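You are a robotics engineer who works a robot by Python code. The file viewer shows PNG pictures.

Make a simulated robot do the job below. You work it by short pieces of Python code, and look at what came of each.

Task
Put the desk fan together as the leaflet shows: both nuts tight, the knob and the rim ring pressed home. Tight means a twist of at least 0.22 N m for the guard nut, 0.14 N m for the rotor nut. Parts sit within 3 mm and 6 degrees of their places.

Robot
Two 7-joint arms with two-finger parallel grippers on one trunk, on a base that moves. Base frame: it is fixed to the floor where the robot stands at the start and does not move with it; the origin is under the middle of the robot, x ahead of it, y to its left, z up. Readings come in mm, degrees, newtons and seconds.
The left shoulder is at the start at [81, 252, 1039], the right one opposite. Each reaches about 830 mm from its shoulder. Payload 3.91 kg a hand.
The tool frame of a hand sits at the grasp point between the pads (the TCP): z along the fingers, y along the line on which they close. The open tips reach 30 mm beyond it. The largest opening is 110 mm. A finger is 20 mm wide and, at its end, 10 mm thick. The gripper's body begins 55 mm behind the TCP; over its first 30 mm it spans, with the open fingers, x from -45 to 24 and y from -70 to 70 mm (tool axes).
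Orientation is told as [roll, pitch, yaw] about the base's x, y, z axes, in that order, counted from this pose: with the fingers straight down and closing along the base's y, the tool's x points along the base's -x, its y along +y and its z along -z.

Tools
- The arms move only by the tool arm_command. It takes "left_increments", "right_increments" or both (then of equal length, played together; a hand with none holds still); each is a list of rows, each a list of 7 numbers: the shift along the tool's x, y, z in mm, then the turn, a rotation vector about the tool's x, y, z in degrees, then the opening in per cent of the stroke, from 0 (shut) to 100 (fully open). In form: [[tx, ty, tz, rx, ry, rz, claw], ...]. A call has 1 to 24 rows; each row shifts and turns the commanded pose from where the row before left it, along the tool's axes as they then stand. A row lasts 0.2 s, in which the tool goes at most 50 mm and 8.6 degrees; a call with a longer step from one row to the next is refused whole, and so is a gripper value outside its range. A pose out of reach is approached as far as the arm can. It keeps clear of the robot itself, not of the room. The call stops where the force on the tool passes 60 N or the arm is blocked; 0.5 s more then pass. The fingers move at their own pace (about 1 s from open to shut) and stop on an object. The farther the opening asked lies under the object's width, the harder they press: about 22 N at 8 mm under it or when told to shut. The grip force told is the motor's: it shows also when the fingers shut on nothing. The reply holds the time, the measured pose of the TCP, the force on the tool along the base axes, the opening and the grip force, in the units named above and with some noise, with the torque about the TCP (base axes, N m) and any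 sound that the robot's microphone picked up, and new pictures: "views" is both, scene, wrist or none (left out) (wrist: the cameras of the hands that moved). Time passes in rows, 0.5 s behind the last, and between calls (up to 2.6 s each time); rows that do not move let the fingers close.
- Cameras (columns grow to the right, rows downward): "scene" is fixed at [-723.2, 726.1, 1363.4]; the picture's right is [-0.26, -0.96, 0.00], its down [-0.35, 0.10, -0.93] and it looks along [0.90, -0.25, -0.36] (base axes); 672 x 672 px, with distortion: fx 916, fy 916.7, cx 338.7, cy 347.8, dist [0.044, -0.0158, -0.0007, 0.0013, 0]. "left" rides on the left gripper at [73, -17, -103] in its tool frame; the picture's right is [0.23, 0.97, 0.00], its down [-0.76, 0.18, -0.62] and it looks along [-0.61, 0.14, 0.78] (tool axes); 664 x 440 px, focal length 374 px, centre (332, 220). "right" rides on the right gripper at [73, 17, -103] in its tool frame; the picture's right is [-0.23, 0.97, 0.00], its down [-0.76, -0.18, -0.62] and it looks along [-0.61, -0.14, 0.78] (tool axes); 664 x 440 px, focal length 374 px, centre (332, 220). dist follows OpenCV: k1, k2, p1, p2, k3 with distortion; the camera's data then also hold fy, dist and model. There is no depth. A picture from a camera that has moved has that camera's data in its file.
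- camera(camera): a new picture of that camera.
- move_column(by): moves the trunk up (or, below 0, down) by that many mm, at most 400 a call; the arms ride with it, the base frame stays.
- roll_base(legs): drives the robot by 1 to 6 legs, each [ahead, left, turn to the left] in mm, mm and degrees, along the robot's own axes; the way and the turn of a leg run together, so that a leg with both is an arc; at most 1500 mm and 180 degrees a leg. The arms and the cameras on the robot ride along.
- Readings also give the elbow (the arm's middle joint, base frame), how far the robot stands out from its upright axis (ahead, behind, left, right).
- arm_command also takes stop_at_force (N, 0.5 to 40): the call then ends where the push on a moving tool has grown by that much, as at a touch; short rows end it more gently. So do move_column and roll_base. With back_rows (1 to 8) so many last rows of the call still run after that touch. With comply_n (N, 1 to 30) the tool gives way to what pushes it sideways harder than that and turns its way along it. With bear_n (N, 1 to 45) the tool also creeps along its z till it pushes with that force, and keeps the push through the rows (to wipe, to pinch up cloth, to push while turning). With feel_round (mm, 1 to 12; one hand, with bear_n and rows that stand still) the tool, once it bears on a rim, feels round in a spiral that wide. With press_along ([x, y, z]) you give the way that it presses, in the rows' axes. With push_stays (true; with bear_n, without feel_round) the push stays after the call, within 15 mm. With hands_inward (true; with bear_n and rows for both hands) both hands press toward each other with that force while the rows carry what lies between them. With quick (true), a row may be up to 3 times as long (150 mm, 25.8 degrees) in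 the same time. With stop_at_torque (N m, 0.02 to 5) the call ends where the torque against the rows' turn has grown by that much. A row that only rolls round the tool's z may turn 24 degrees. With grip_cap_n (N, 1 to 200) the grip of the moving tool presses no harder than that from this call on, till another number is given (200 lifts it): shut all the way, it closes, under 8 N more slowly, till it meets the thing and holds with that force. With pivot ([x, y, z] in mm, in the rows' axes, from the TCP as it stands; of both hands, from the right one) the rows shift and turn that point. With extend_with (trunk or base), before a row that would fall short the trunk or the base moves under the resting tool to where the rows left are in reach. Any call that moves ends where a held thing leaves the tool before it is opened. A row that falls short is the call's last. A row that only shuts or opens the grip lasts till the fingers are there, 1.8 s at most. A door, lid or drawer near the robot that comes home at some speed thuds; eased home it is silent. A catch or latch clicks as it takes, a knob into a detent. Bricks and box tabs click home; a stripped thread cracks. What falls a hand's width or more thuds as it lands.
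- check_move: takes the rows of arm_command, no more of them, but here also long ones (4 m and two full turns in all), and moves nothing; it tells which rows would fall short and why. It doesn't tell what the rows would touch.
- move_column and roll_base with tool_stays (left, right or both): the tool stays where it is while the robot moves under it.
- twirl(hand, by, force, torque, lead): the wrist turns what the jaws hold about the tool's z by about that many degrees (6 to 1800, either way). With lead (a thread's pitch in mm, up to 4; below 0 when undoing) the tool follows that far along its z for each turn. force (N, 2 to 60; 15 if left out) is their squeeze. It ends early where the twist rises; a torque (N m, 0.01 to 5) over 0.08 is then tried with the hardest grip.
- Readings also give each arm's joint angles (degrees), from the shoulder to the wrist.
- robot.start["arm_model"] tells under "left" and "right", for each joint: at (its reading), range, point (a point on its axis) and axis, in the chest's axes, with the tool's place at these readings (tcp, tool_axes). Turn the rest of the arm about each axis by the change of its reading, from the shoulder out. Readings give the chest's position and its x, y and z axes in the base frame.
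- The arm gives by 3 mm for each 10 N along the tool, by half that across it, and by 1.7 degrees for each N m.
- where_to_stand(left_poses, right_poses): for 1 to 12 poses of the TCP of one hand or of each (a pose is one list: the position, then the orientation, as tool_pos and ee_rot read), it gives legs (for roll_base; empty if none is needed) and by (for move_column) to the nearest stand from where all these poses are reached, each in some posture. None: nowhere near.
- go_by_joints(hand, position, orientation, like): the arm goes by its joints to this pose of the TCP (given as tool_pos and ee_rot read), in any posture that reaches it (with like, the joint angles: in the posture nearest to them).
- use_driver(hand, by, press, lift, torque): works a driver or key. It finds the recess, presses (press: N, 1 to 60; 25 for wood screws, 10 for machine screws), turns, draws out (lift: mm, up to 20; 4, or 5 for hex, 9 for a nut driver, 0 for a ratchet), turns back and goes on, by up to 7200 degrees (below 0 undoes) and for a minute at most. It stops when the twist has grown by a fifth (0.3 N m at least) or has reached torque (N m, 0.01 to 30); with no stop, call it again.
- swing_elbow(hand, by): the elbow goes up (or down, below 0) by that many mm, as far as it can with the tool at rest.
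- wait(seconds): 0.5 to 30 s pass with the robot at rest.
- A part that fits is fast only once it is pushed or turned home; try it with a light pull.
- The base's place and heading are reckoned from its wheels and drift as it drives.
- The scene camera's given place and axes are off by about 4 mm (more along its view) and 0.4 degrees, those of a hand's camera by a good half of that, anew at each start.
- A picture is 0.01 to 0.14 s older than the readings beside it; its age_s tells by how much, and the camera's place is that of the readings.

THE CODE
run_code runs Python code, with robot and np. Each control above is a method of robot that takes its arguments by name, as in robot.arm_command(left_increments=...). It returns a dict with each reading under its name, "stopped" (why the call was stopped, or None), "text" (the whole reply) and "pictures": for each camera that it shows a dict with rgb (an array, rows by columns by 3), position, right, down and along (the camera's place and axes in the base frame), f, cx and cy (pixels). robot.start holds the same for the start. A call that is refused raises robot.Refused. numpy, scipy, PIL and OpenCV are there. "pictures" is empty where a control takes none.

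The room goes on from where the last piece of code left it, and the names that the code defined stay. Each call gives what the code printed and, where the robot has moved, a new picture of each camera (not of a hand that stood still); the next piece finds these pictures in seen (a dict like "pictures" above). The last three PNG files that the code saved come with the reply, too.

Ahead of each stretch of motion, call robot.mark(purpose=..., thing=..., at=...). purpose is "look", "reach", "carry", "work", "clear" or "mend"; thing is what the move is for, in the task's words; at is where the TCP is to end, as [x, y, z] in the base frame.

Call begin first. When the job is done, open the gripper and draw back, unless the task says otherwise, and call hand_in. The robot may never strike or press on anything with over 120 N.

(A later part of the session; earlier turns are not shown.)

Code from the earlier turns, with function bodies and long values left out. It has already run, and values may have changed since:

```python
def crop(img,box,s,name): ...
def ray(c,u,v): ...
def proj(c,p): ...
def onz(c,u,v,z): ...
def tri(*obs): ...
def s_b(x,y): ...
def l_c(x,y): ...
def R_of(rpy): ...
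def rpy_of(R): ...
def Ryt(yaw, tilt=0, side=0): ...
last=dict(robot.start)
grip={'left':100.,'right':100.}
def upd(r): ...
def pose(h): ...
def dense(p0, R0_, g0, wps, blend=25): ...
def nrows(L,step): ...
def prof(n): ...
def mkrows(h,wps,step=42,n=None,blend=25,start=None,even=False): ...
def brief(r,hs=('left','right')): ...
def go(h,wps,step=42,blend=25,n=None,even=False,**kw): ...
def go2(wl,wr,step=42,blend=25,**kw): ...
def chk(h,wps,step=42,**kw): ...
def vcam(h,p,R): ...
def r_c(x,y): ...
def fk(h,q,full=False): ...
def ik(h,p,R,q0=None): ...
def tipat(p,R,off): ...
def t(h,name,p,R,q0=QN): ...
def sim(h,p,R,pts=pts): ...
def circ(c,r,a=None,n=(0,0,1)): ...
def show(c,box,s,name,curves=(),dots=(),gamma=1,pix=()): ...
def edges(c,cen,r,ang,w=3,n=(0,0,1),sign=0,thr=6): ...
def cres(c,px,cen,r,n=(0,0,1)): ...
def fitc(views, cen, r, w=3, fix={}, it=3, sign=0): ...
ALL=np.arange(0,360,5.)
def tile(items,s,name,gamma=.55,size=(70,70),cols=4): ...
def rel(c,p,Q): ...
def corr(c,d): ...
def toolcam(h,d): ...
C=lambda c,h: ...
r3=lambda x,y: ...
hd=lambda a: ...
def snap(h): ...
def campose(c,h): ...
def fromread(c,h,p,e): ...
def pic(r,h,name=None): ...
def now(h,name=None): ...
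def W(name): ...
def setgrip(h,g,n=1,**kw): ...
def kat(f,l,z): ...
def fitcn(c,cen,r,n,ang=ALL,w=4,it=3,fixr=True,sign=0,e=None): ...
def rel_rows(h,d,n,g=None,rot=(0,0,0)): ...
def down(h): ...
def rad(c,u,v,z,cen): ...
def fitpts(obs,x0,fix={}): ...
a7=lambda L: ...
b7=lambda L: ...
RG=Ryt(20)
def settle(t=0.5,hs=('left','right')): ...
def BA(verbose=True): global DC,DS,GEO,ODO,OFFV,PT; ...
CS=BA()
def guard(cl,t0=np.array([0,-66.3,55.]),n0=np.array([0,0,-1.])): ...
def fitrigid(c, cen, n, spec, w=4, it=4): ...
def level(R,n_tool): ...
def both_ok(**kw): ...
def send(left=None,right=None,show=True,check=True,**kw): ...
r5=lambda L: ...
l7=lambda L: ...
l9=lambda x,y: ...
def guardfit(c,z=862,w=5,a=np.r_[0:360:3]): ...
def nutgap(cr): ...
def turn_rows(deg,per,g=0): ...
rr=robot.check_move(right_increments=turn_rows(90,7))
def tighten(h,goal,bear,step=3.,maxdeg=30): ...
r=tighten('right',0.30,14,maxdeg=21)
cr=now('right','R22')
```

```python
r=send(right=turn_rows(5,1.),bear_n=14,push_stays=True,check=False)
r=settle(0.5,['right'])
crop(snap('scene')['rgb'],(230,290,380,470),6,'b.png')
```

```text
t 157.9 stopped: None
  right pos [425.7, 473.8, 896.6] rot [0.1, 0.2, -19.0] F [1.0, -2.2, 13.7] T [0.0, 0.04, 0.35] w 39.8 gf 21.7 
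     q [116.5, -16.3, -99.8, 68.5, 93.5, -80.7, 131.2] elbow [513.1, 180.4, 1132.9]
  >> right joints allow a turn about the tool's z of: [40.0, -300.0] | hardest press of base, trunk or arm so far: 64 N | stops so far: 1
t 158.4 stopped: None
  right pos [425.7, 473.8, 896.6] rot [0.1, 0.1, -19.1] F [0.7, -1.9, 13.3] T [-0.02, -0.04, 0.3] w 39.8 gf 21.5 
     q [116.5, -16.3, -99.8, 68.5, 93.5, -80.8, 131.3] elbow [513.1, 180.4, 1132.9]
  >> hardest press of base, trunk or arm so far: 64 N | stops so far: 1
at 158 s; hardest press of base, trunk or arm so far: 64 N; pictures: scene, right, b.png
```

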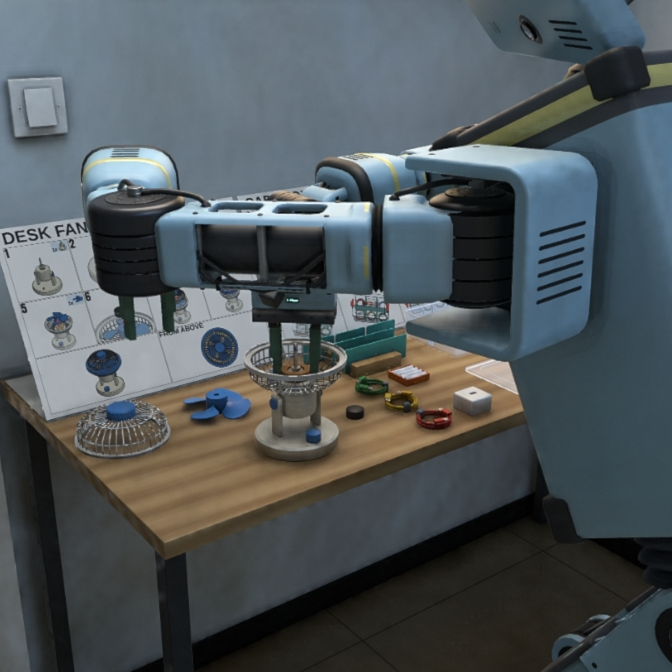

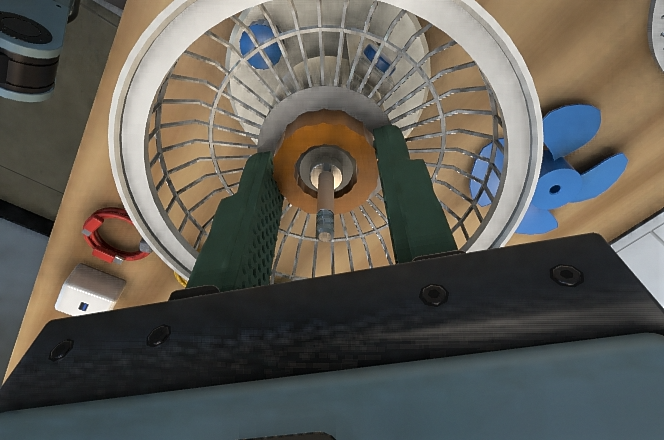

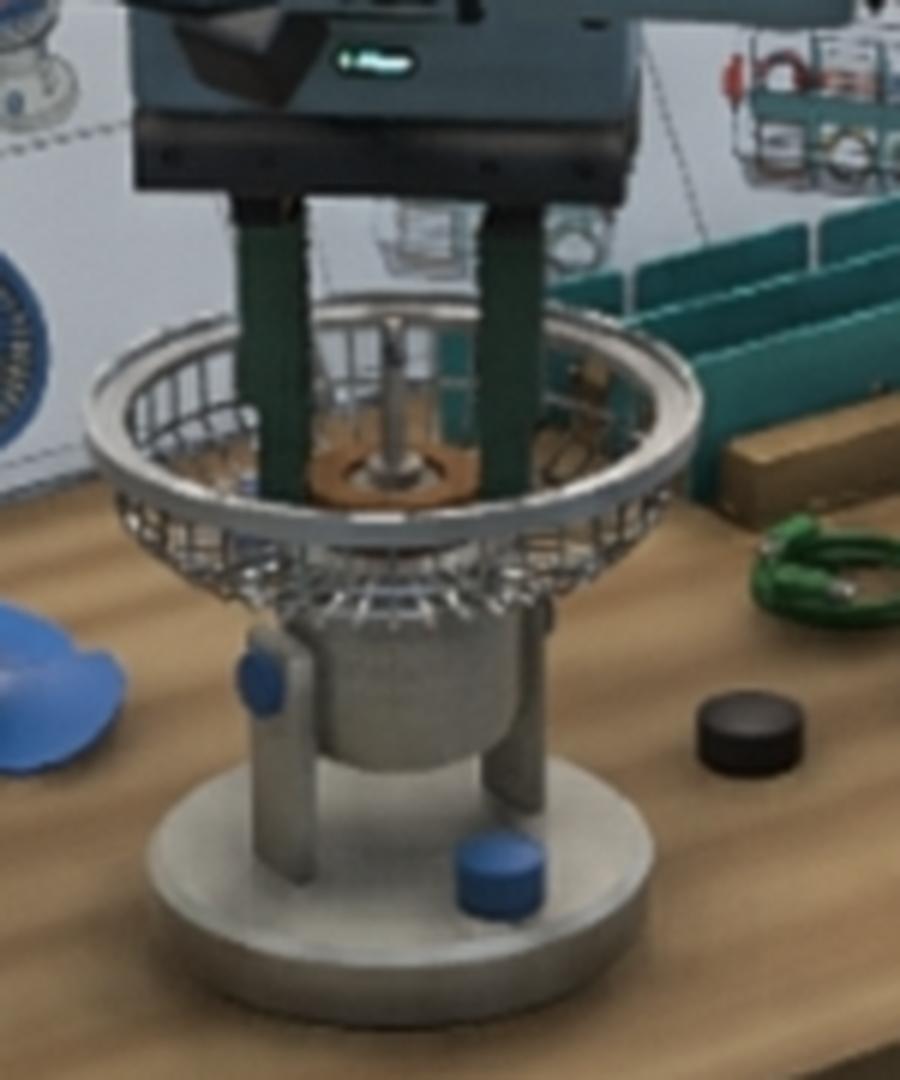

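```python
cr=now('right','R23')
p,R=pose('right')
robot.mark(purpose="clear",thing="guard nut",at=[600,200,985])
rows=[[0,0,-2,0,0,0,46.],[0,0,-2,0,0,0,46.]]; grip['right']=46
rows+=mkrows('right',[(p+[0,0,72],R,46),([600,200,985],Ryt(20),40)],start=(p,R),blend=14)
r=send(right=rows,views='wrist'); cr=pic(r,'right','R24')
cL=now('left','L11')
xr,E=fitc([(cL,ALL),(W('R4'),ALL),(W('R23'),ALL)],PT['rotor'],15,w=4)
xr1,E=fitc([(cL,ALL)],xr[:3],15,w=3,fix={2:xr[2]})
show(cL,(80,0,260,140),6,'a.png',[circ(xr1[:3],xr1[3])])
show(W('R4'),(430,130,580,230),8,'b.png',[circ(xr[:3],xr[3]),circ(xr[:3]-[0,0,8],xr[3]),circ(xr[:3]-[0,0,16],xr[3]),circ(xr[:3]-[0,0,24],xr[3])])
show(W('R5'),(430,180,610,260),8,'c.png',[circ(xr[:3],xr[3]),circ(xr[:3]-[0,0,8],xr[3]),circ(xr[:3]-[0,0,16],xr[3]),circ(xr[:3]-[0,0,24],xr[3])])
```

```text
t 161.9 stopped: None
  right pos [598.1, 199.5, 984.0] rot [0.2, 0.0, 19.1] F [-0.1, 0.7, 0.1] T [0.0, -0.02, 0.03] w 44.4 gf 0.0 
     q [124.4, 39.3, -93.0, 112.3, 96.3, -89.3, 81.5] elbow [624.5, -109.7, 1171.9]
  >> right joints allow a turn about the tool's z of: [90.0, -250.0] | hardest press of base, trunk or arm so far: 64 N | stops so far: 1
fit [566.69, 570.47, 786.67, 17.02] n [53, 72, 54] med px 0.31
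fit [565.6, 571.64, 786.67, 16.9] n [72] med px 0.1
at 162 s; hardest press of base, trunk or arm so far: 64 N; pictures: scene, right, a.png, b.png, c.png
```

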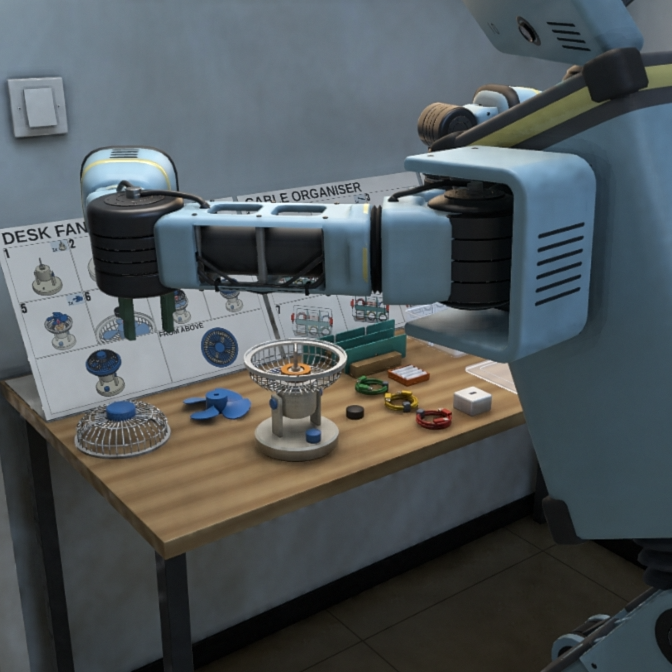

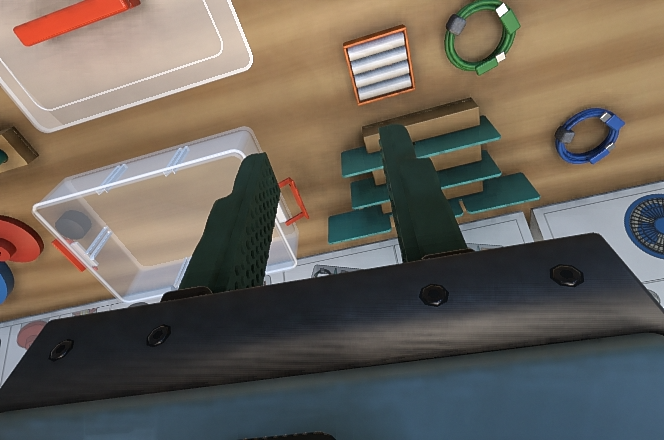

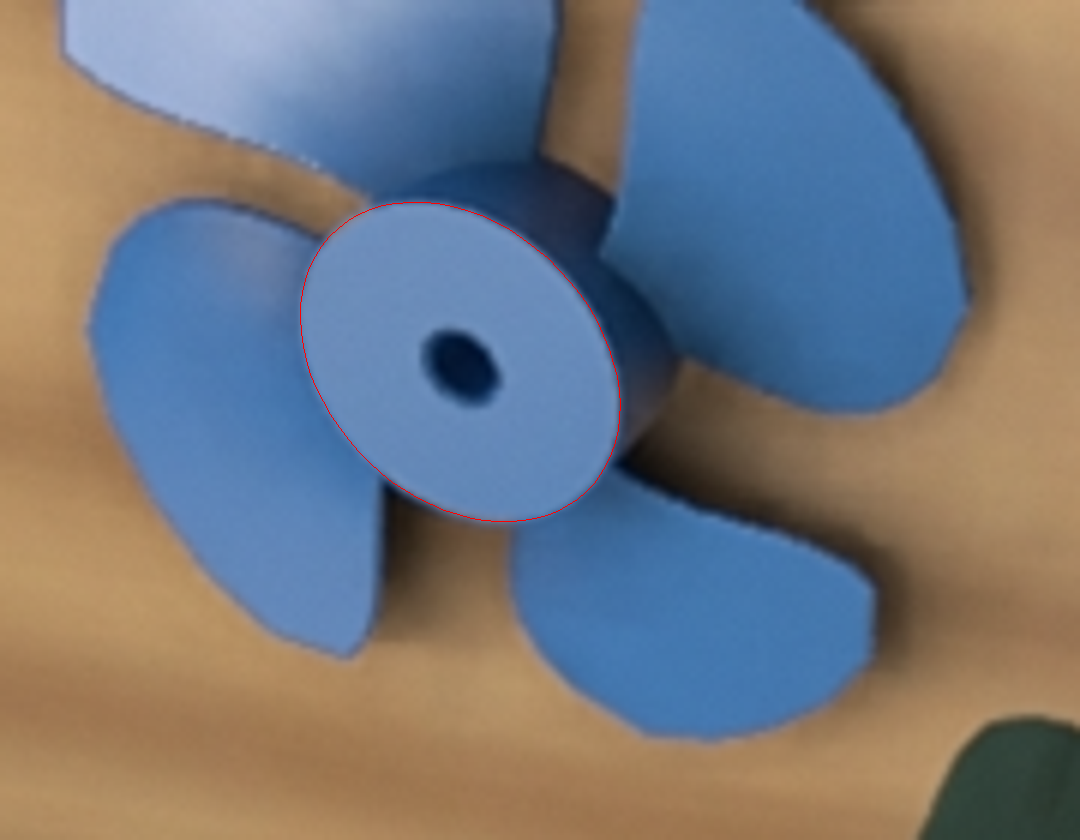

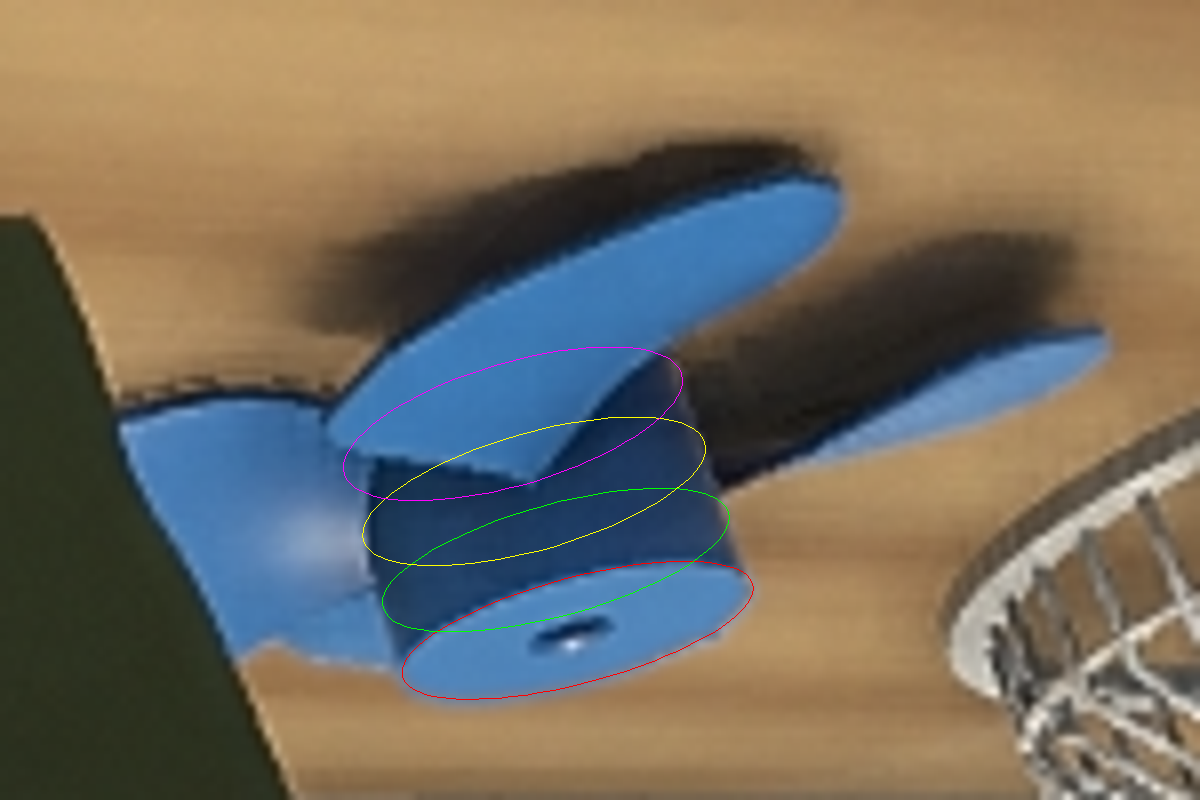

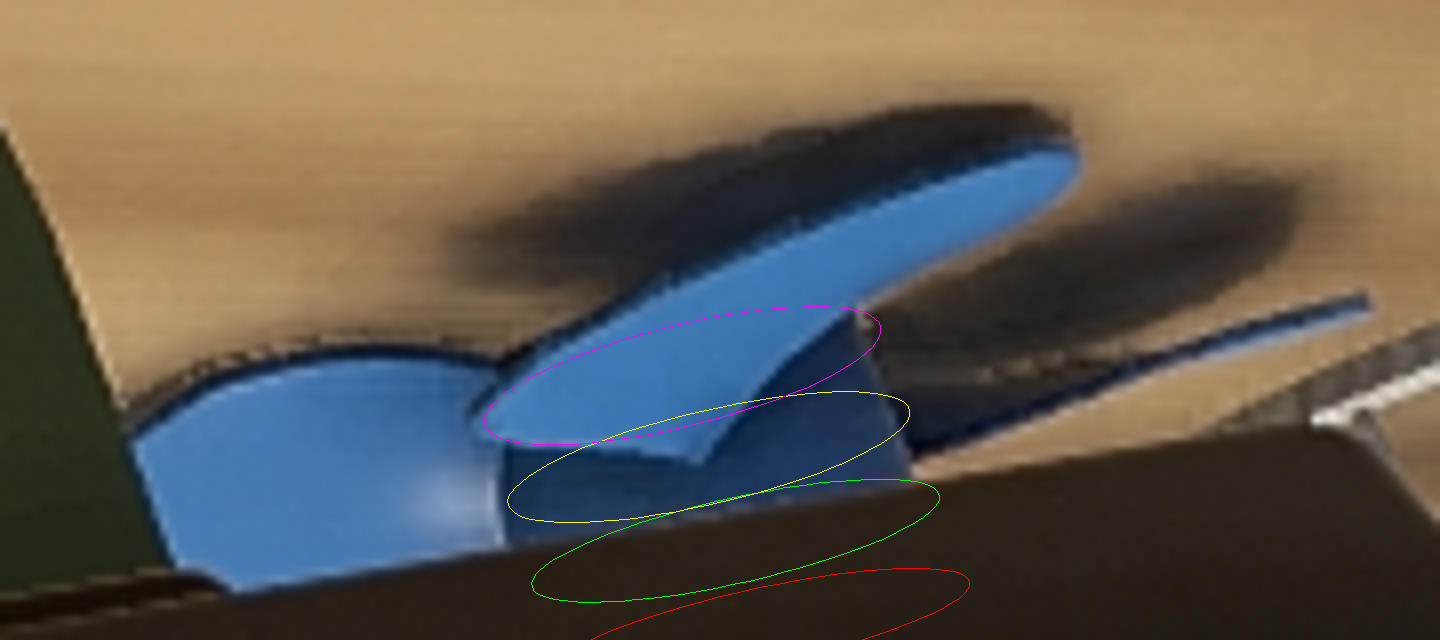

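```python
rt=np.array([565.8,571.4,808.5])
robot.mark(purpose="reach",thing="rotor",at=rt.tolist())
r=go('left',[(rt+[-4,6,75],RG,44),(rt+[0,0,24],RG,44)],step=30,views='wrist')
cl=pic(r,'left','L12')
x,E=fitc([(cl,ALL)],xr1[:3],16.95,w=6,fix={3:16.95}); print('tool',cl['tR'].T@(x[:3]-cl['tp']))
x2,E=fitc([(cl,ALL)],x[:3],4,w=2,fix={2:x[2]})
show(cl,(210,40,460,250),5,'a.png',[circ(x[:3],x[3]),circ(x2[:3],x2[3])])
```

```text
t 163.9 stopped: None
  left pos [567.6, 571.5, 833.4] rot [0.1, 0.1, 19.8] F [-0.5, -0.2, -0.2] T [-0.01, 0.04, -0.01] w 47.8 gf 0.1 
     q [103.6, 27.3, -88.6, 70.6, 80.6, -82.1, 36.1] elbow [269.5, 624.8, 1071.4]
  >> left joints allow a turn about the tool's z of: [200.0, -140.0] | hardest press of base, trunk or arm so far: 64 N | stops so far: 1
fit [566.83, 569.98, 785.96, 16.95] n [55] med px 0.11
tool [ 1.2 -1.3 47.4]
fit [566.88, 569.99, 785.96, 4.23] n [51] med px 0.16
at 164 s; hardest press of base, trunk or arm so far: 64 N; pictures: scene, left, a.png
```

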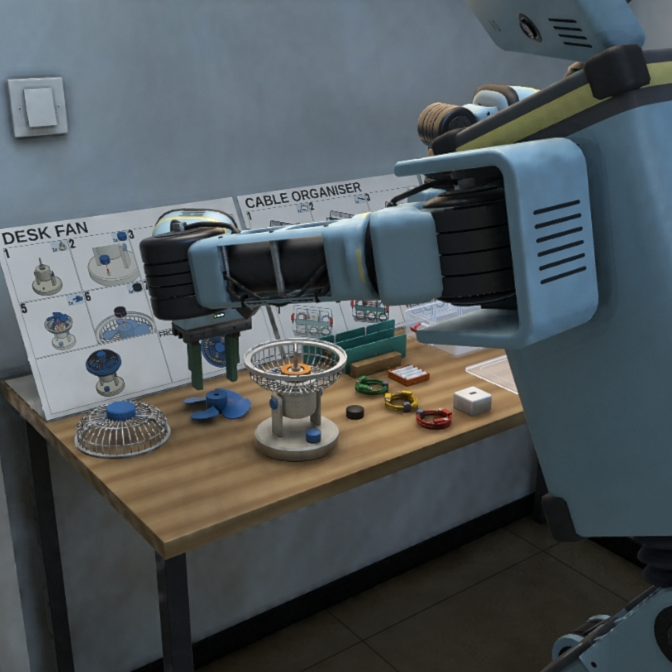

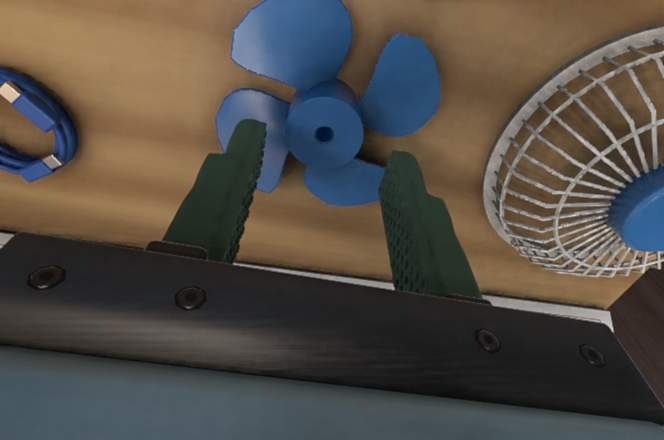

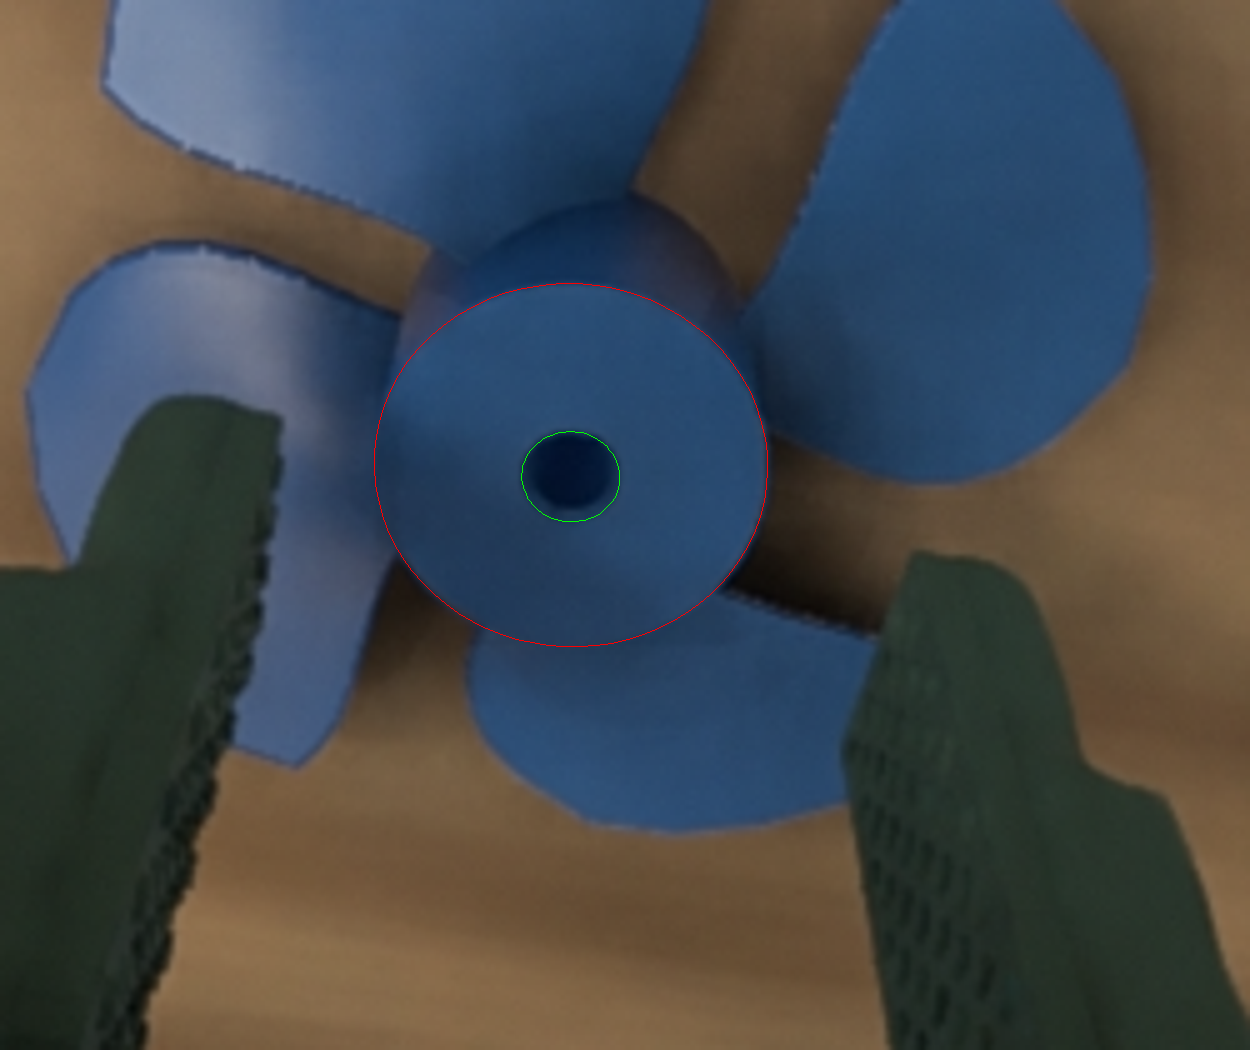

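```python
RR=Ryt(-5)
r=go('left',[(np.r_[x[:2],x[2]+33],RR,44),(np.r_[x[:2],x[2]+21.8],RR,44)],step=30,blend=10,stop_at_force=4,views='wrist')
cl=pic(r,'left','L13')
x,E=fitc([(cl,ALL)],x[:3],16.95,w=6,fix={3:16.95}); tl=cl['tR'].T@(x[:3]-cl['tp']); print('tool',tl)
if abs(tl[0])<2 and abs(tl[1])<2.5 and 19<tl[2]<24:
    r=setgrip('left',0,views='wrist'); cl=pic(r,'left','L14')
    hc_,hn,E=fitrigid(cl,x[:3],(0,0,1),[(16.95,0,ALL,0),(4.23,0,ALL,0)],w=5)
show(cl,(210,40,460,250),5,'a.png',[circ(x[:3],x[3])],gamma=.7)
```

```text
t 165.9 stopped: None
  left pos [566.9, 568.8, 808.3] rot [0.0, 0.1, -4.9] F [0.0, 0.4, -0.4] T [0.02, -0.01, -0.04] w 47.8 gf 0.1 
     q [102.6, 26.8, -90.9, 69.9, 80.5, -79.0, 11.5] elbow [269.9, 626.1, 1063.2]
  >> left joints allow a turn about the tool's z of: [180.0, -160.0] | hardest press of base, trunk or arm so far: 64 N | stops so far: 1
fit [567.79, 569.72, 785.83, 16.95] n [50] med px 0.11
tool [-0.8  1.  22.5]
t 166.5 stopped: None
  left pos [567.1, 569.3, 808.2] rot [0.0, 0.1, -4.9] F [-0.2, 0.3, -0.5] T [0.0, -0.01, 0.02] w 33.0 gf 22.2 
     q [102.6, 26.8, -90.9, 69.7, 80.5, -79.0, 11.4] elbow [269.9, 626.1, 1063.2]
  >> left joints allow a turn about the tool's z of: [180.0, -160.0] | hardest press of base, trunk or arm so far: 64 N | stops so far: 1
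cen [567.94, 569.07, 785.6] n [-0.003, 0.008, 1.0] tilt 0.5 med 0.14 [51, 60]
   in tool [-0.9, -0.16, 22.6] [0.005, 0.007, -1.0]
at 167 s; hardest press of base, trunk or arm so far: 64 N; pictures: scene, left, a.png
```

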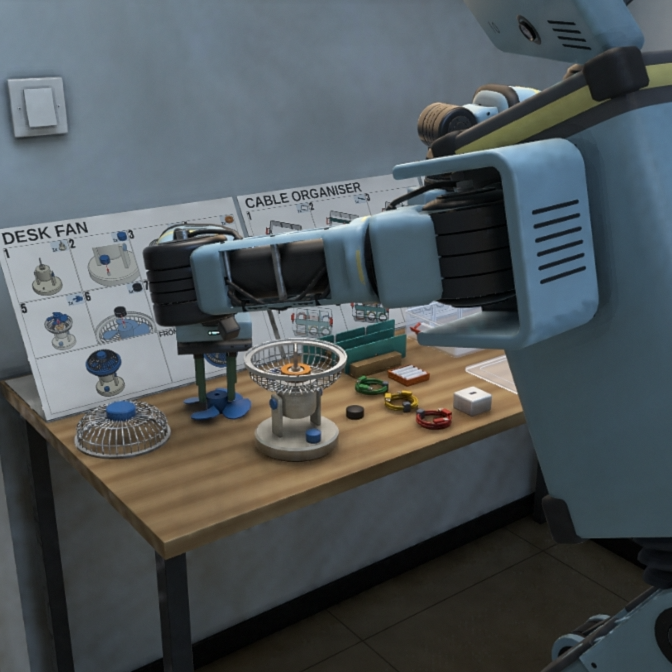

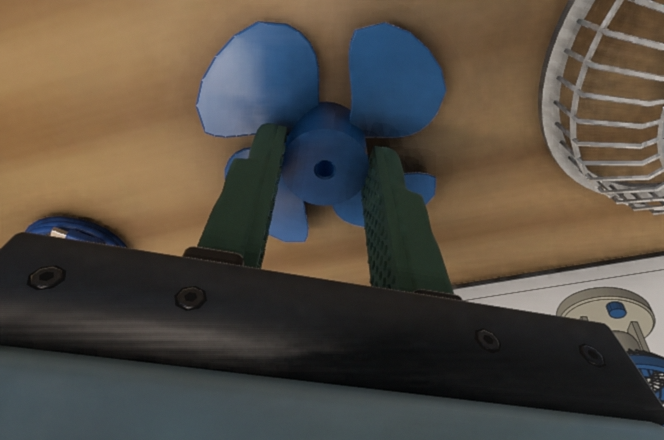

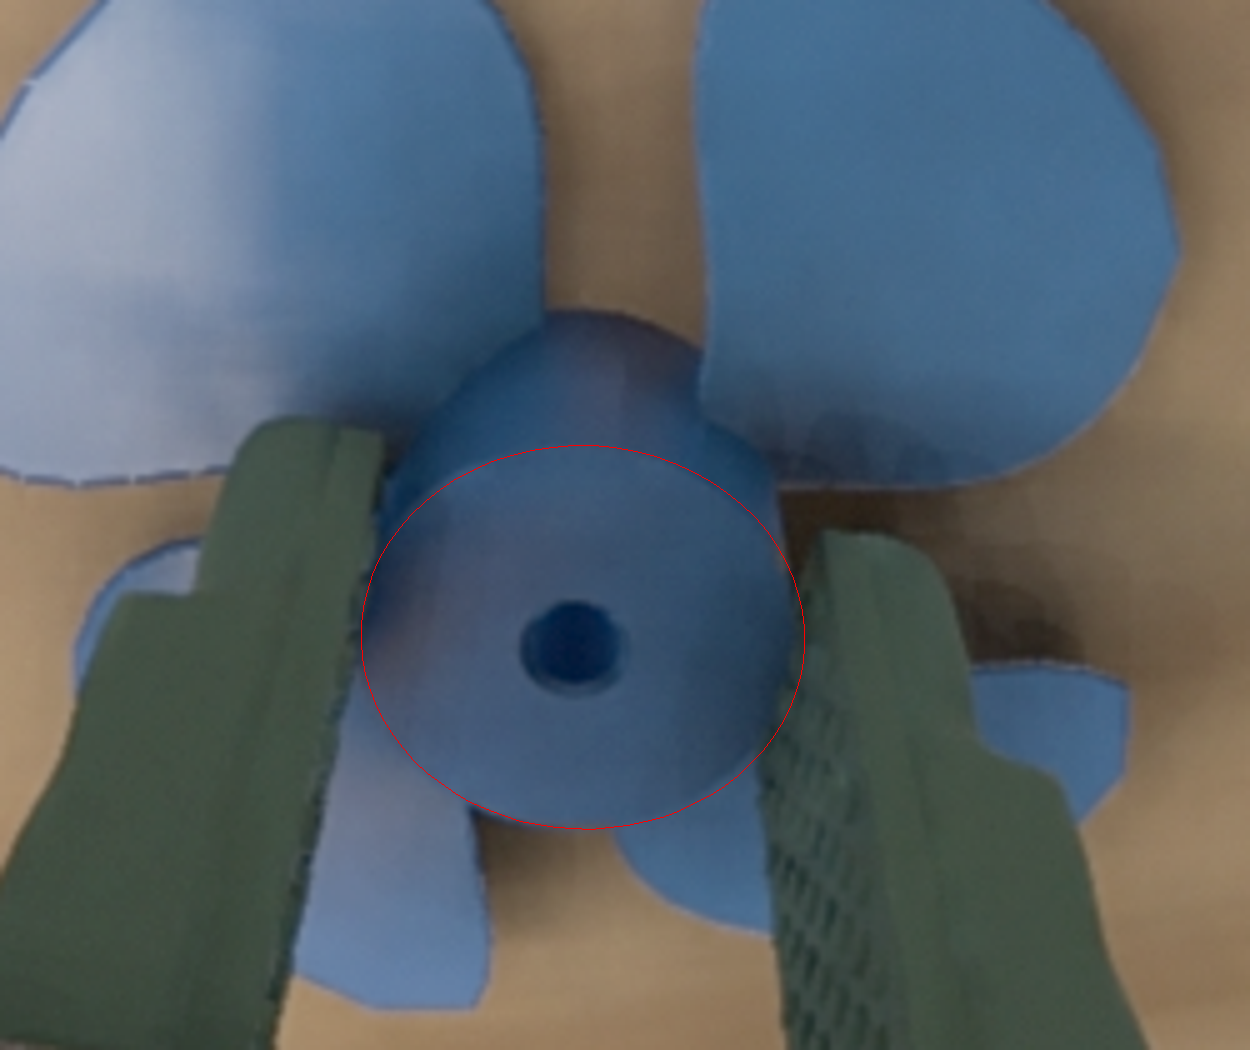

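```python
HT=cl['tR'].T@(hc_-cl['tp']); ax=np.array([425.0,474.3,0])
pl=pose('left')[0]
robot.mark(purpose="carry",thing="rotor",at=[424.3,474.5,928])
r=go('left',[(pl+[0,0,110],RR),(pl+[-40,-27,172],RR),(ax+[14,10,980],RR),(ax+[-.9,0,972],RR)],step=34,views='wrist')
cl=pic(r,'left','L15')
def rotorfit(cl):
    return fitrigid(cl,cl['tp']+cl['tR']@HT,(0,0,1),[(16.95,0,ALL,0),(4.23,0,ALL,0)],w=4)
hc_,hn,E=rotorfit(cl); gc,gn,E=guardfit(cl)
show(cl,(150,0,510,260),3.6,'a.png',[circ(hc_,16.95,n=hn),circ(hc_-26*hn,16.95,n=hn),circ(gc+33*gn,71.5,n=gn),circ(gc+29.4*gn,62,n=gn),circ(gc+13*gn,20.8,n=gn),circ(gc+16.8*gn,6.3,n=gn)],gamma=.8)
crop(snap('scene')['rgb'],(230,290,380,470),6,'b.png')
```

```text
t 169.4 stopped: None
  left pos [422.0, 474.6, 970.1] rot [-0.2, -0.3, -4.8] F [-0.6, -0.3, -0.8] T [0.02, 0.03, 0.0] w 32.7 gf 22.4 
     q [114.7, 43.7, -84.2, 119.3, 91.1, -94.4, 43.0] elbow [194.6, 681.4, 1135.4]
  >> left joints allow a turn about the tool's z of: [210.0, -130.0] | hardest press of base, trunk or arm so far: 64 N | stops so far: 1
cen [423.05, 474.33, 947.4] n [-0.001, 0.007, 1.0] tilt 0.4 med 0.19 [62, 64]
   in tool [-0.95, -0.1, 22.7] [-0.004, 0.003, -1.0]
cen [425.87, 475.36, 860.39] n [-0.006, -0.002, 1.0] tilt 0.4 med 0.15 [60, 54]
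   in tool [-3.21, 1.46, 109.73] [0.0, -0.006, -1.0]
at 169 s; hardest press of base, trunk or arm so far: 64 N; pictures: scene, left, a.png, b.png
```

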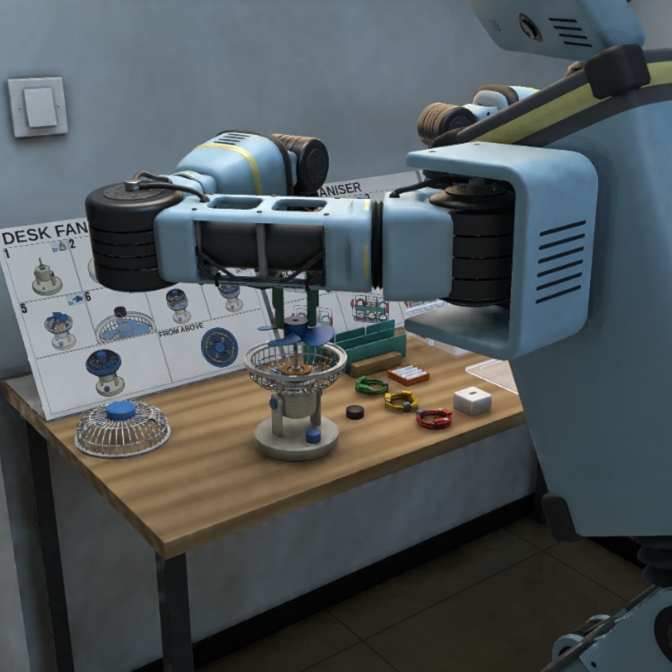

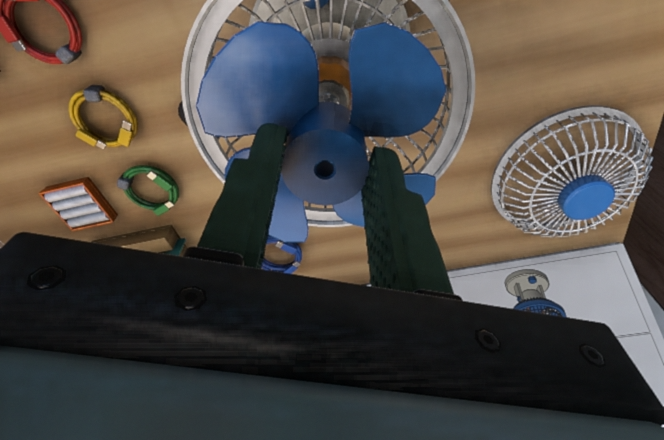

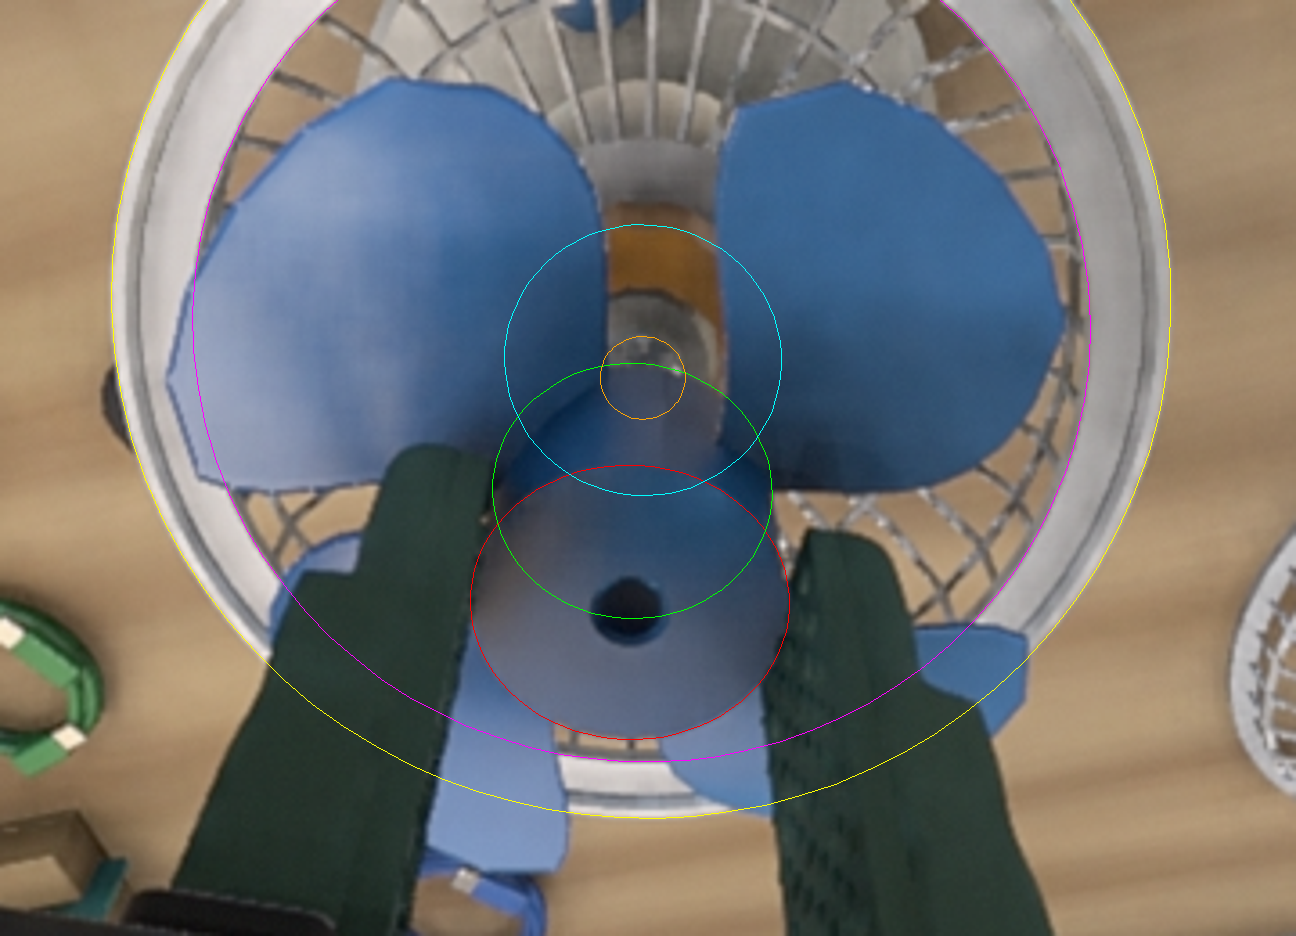

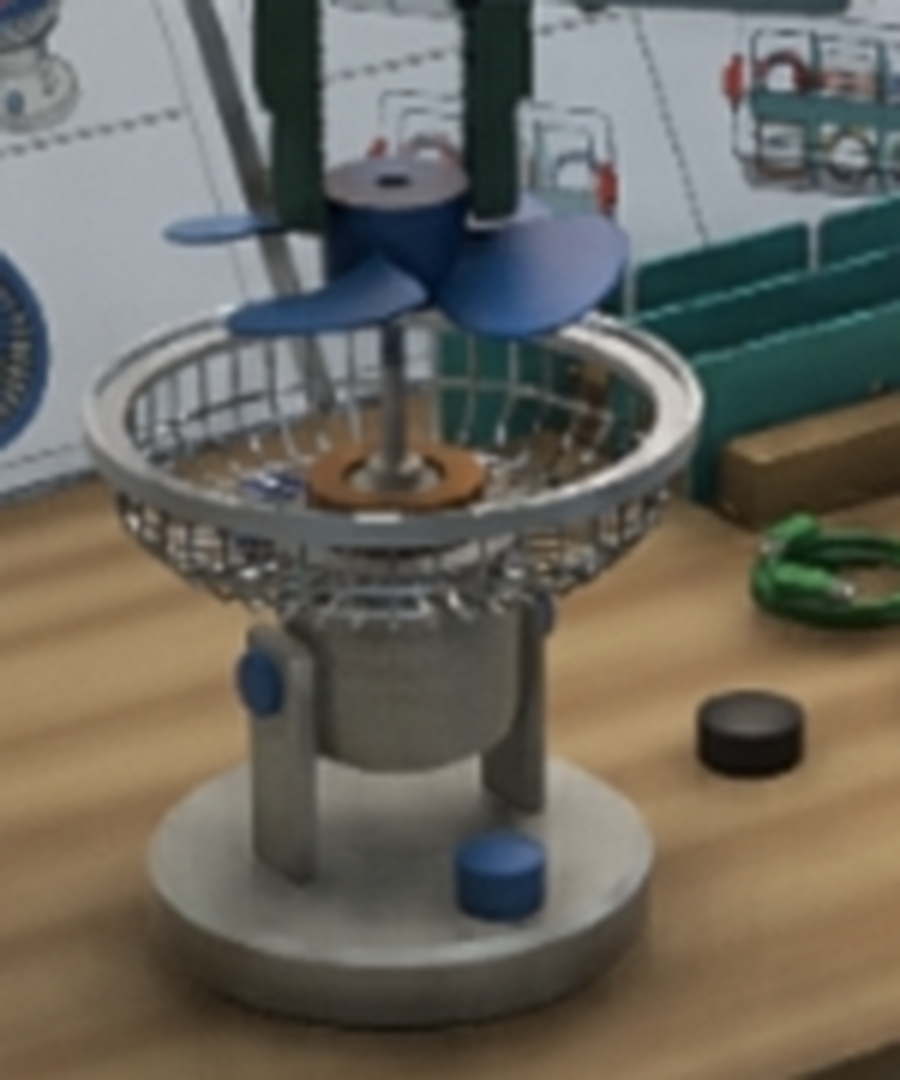

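```python
r=send(left=rel_rows('left',[2.6,.95,-4],2)+rel_rows('left',[0,0,-10],4)+rel_rows('left',[0,0,-33],8),stop_at_force=4,views='wrist')
cl=pic(r,'left','L16')
hc_,hn,E=rotorfit(cl); gc,gn,E=guardfit(cl); print('hub top over plate',hc_[2]-gc[2])
show(cl,(150,0,510,260),3.6,'a.png',[circ(hc_,16.95,n=hn),circ(gc+33*gn,71.5,n=gn),circ(gc+29.4*gn,62,n=gn),circ(gc+51*gn,2.5,n=gn)],gamma=.8)
crop(snap('scene')['rgb'],(230,290,380,470),6,'b.png')
```

```text
t 172.9 stopped: stopped in row 14 (left hand): the force on the tool changed by as much as was asked; the commanded pose now lies on the row's line, as far along as the tool got
  left pos [424.3, 474.3, 927.6] rot [-0.2, -0.3, -4.9] F [-0.5, -2.7, -0.3] T [-0.07, 0.02, 0.0] w 32.7 gf 21.9 
     q [112.0, 43.7, -87.9, 118.8, 86.3, -90.3, 42.3] elbow [194.0, 679.4, 1116.6]
  >> left joints allow a turn about the tool's z of: [210.0, -130.0] | hardest press of base, trunk or arm so far: 64 N | stops so far: 1 | stopped in row 14 (left hand): the force on the tool changed by as much as was asked; the commanded pose now lies on the row's line, as far along as the tool got
cen [425.17, 474.03, 905.14] n [-0.001, 0.012, 1.0] tilt 0.7 med 0.21 [57, 60]
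   in tool [-0.77, -0.11, 22.46] [-0.003, 0.008, -1.0]
cen [425.4, 474.08, 861.42] n [-0.006, -0.002, 1.0] tilt 0.4 med 0.25 [75, 81]
   in tool [-0.77, 0.11, 66.19] [0.001, -0.006, -1.0]
hub top over plate 43.72810682946397
at 173 s; hardest press of base, trunk or arm so far: 64 N; pictures: scene, left, a.png, b.png
```

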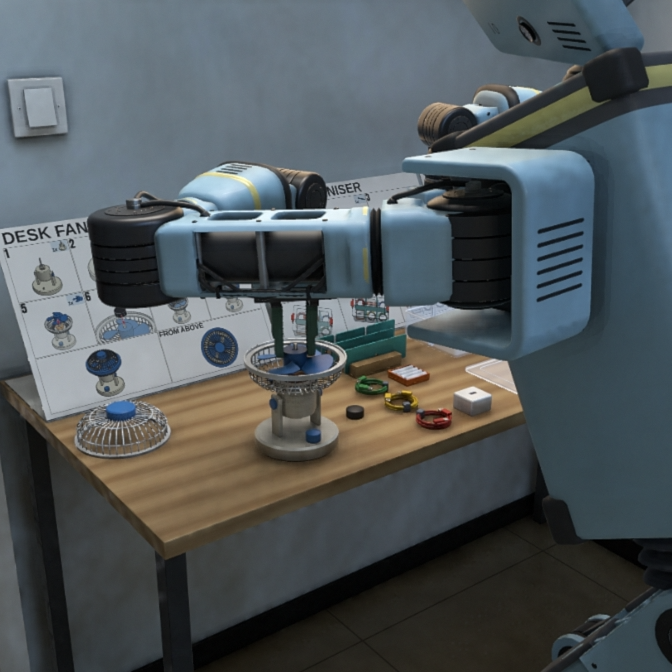

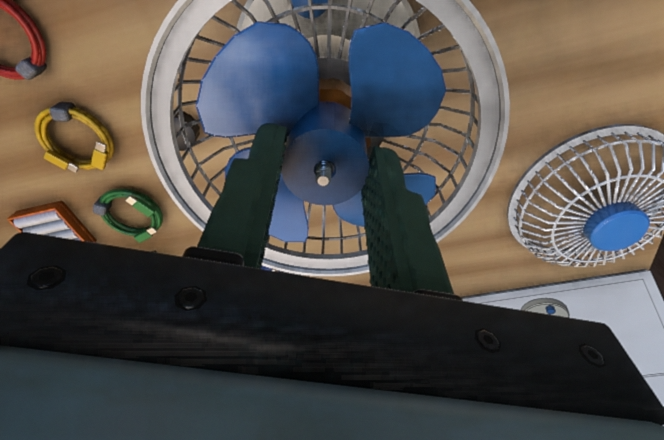

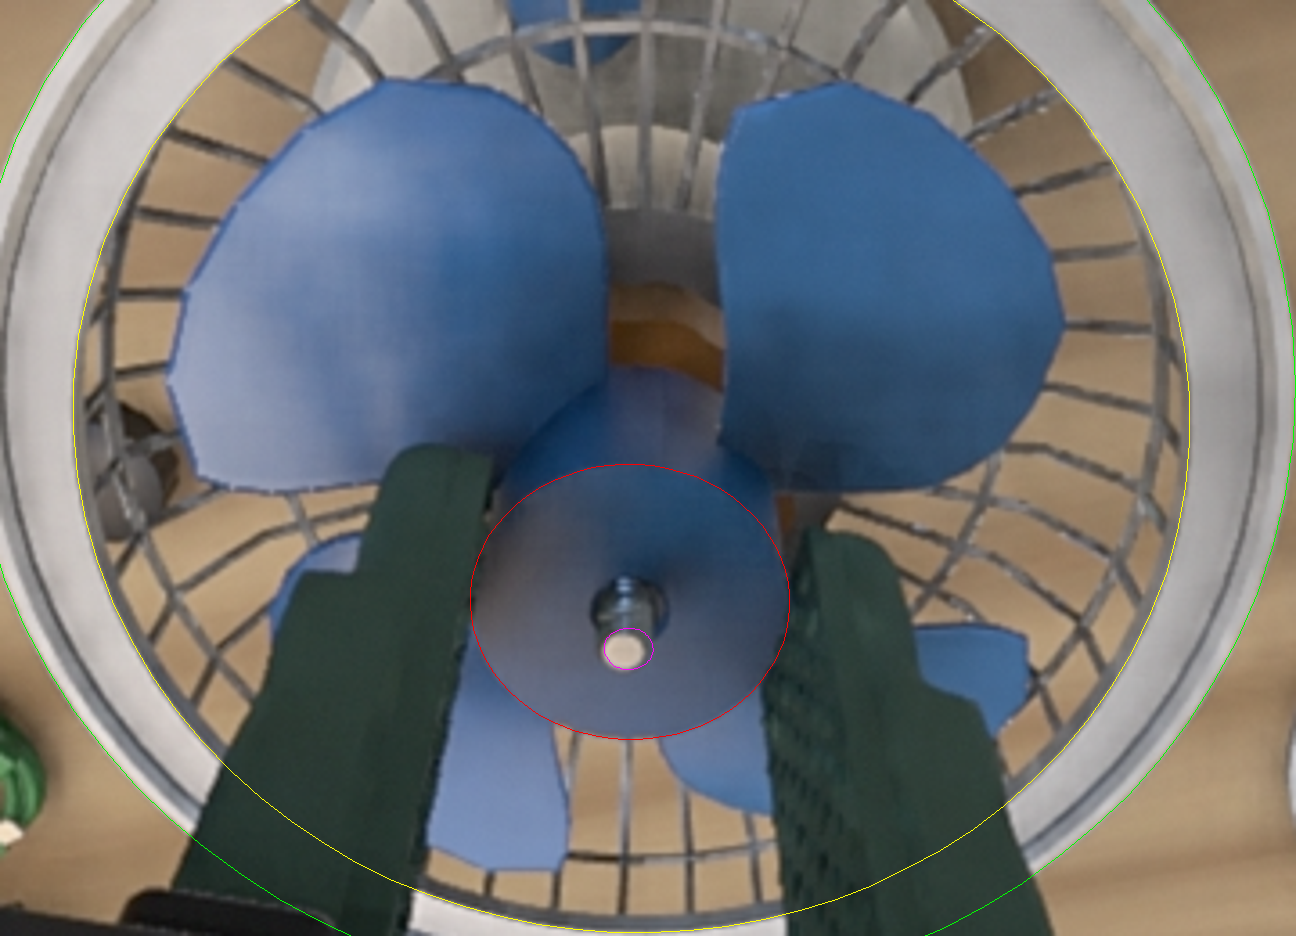

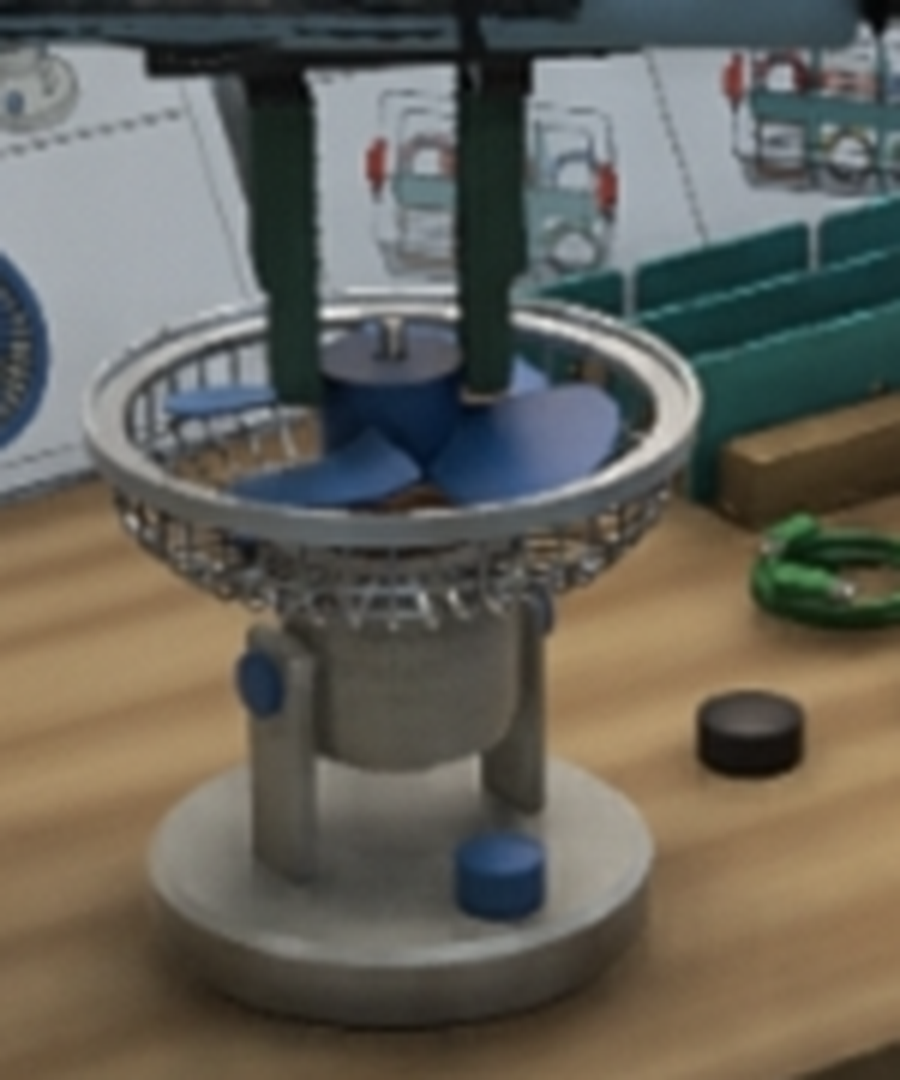

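```python
bn=PT['black'].copy(); d=ax[:2]-bn[:2]; print(bn,np.linalg.norm(d),np.degrees(np.arctan2(d[1],d[0])))
for yaw in (105,112,118,122):
    t('left',f'black {yaw}',[*bn[:2],793],Ryt(yaw),last['left_joint angles'][:6]+[150])
pl=pose('left')[0]
for yaw in (112,116,120):
    RBn=Ryt(yaw); o=-hd(yaw)
    chk('left',[(pl+[0,0,28],RR,44),(np.r_[bn[:2],965]+25*o,Ryt(yaw-30),38),(np.r_[bn[:2],850]+20*o,RBn,38),(np.r_[bn[:2],793],RBn,38)],step=46)
```

```text
[491.8 369.4 771.5] 124.32076324916085 122.4913825505338
left black 105 [ 99.4  20.7 -95.8 100.1  71.7 -81.4 158.9] 0.0 elbow [ 290.7  597.  1038.3]
left black 112 [ 98.9  20.7 -95.2 100.1  71.4 -81.9 165.8] 0.0 elbow [ 289.8  596.8 1035.9]
left black 118 [ 98.5  20.7 -94.6 100.1  71.  -82.3 171.6] 0.0 elbow [ 289.1  596.6 1033.7]
left black 122 [ 89.1  20.6 -83.3 100.1  64.  -91.  172. ] 0.0 elbow [273.6 587.6 990.7]
22 rows: every row is in reach
23 rows: every row is in reach
24 rows: every row is in reach
at 173 s; hardest press of base, trunk or arm so far: 64 N; pictures: scene
```

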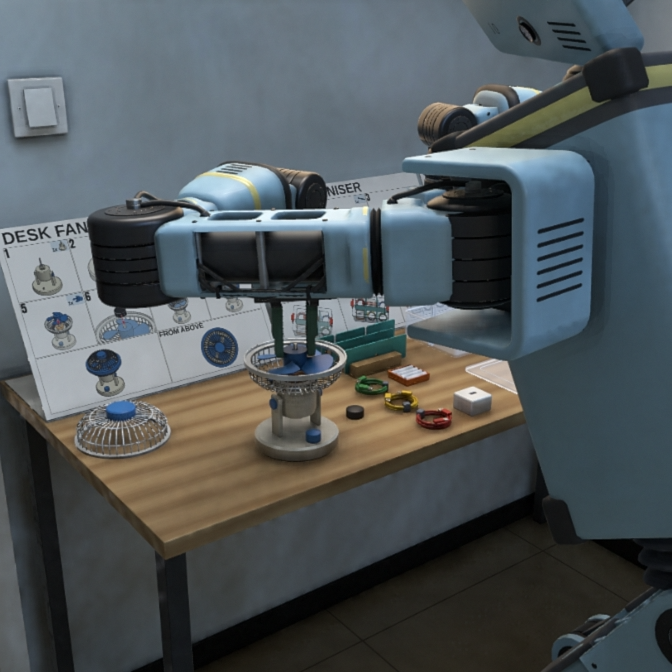

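```python
c2,c14,c10,c11,c1=CS['R2'],W('R14'),CS['R10'],CS['R11'],CS['R1']
pc=onz(c2,*r_c(668,497),768); print(pc)
def pts_(L,s=2.4): return [(x/s-.5,y/s-.5) for x,y in L]
xg=fitpts([(c2,pts_([(568,497),(767,495),(620,553),(710,553)])),(c1,pts_([(1399,215),(1470,284),(1510,88)]))],[*pc,73])
xg,E=fitc([(c2,np.r_[-60:0:4,150:250:4]),(c1,np.r_[170:300:4]),(c11,np.r_[170:300:4])],xg[:3],xg[3],w=2)
cv=[circ(xg[:3],xg[3]),circ(xg[:3],xg[3]-9),circ(xg[:3]-[0,0,10],xg[3])]
show(c11,(540,20,664,240),5,'a.png',cv);show(c2,(220,130,350,260),8,'b.png',cv);show(c14,(320,20,520,210),6,'c.png',cv)
```

```text
[ 895.9 -243.3  768. ]
[896.97, -243.56, 773.77, 74.79] [-0.  -0.4 -0.8  0.7 -0.2  0.4  0.4]
fit [897.91, -244.25, 772.19, 74.95] n [40, 33, 30] med px 0.24
at 173 s; hardest press of base, trunk or arm so far: 64 N; pictures: a.png, b.png, c.png
```

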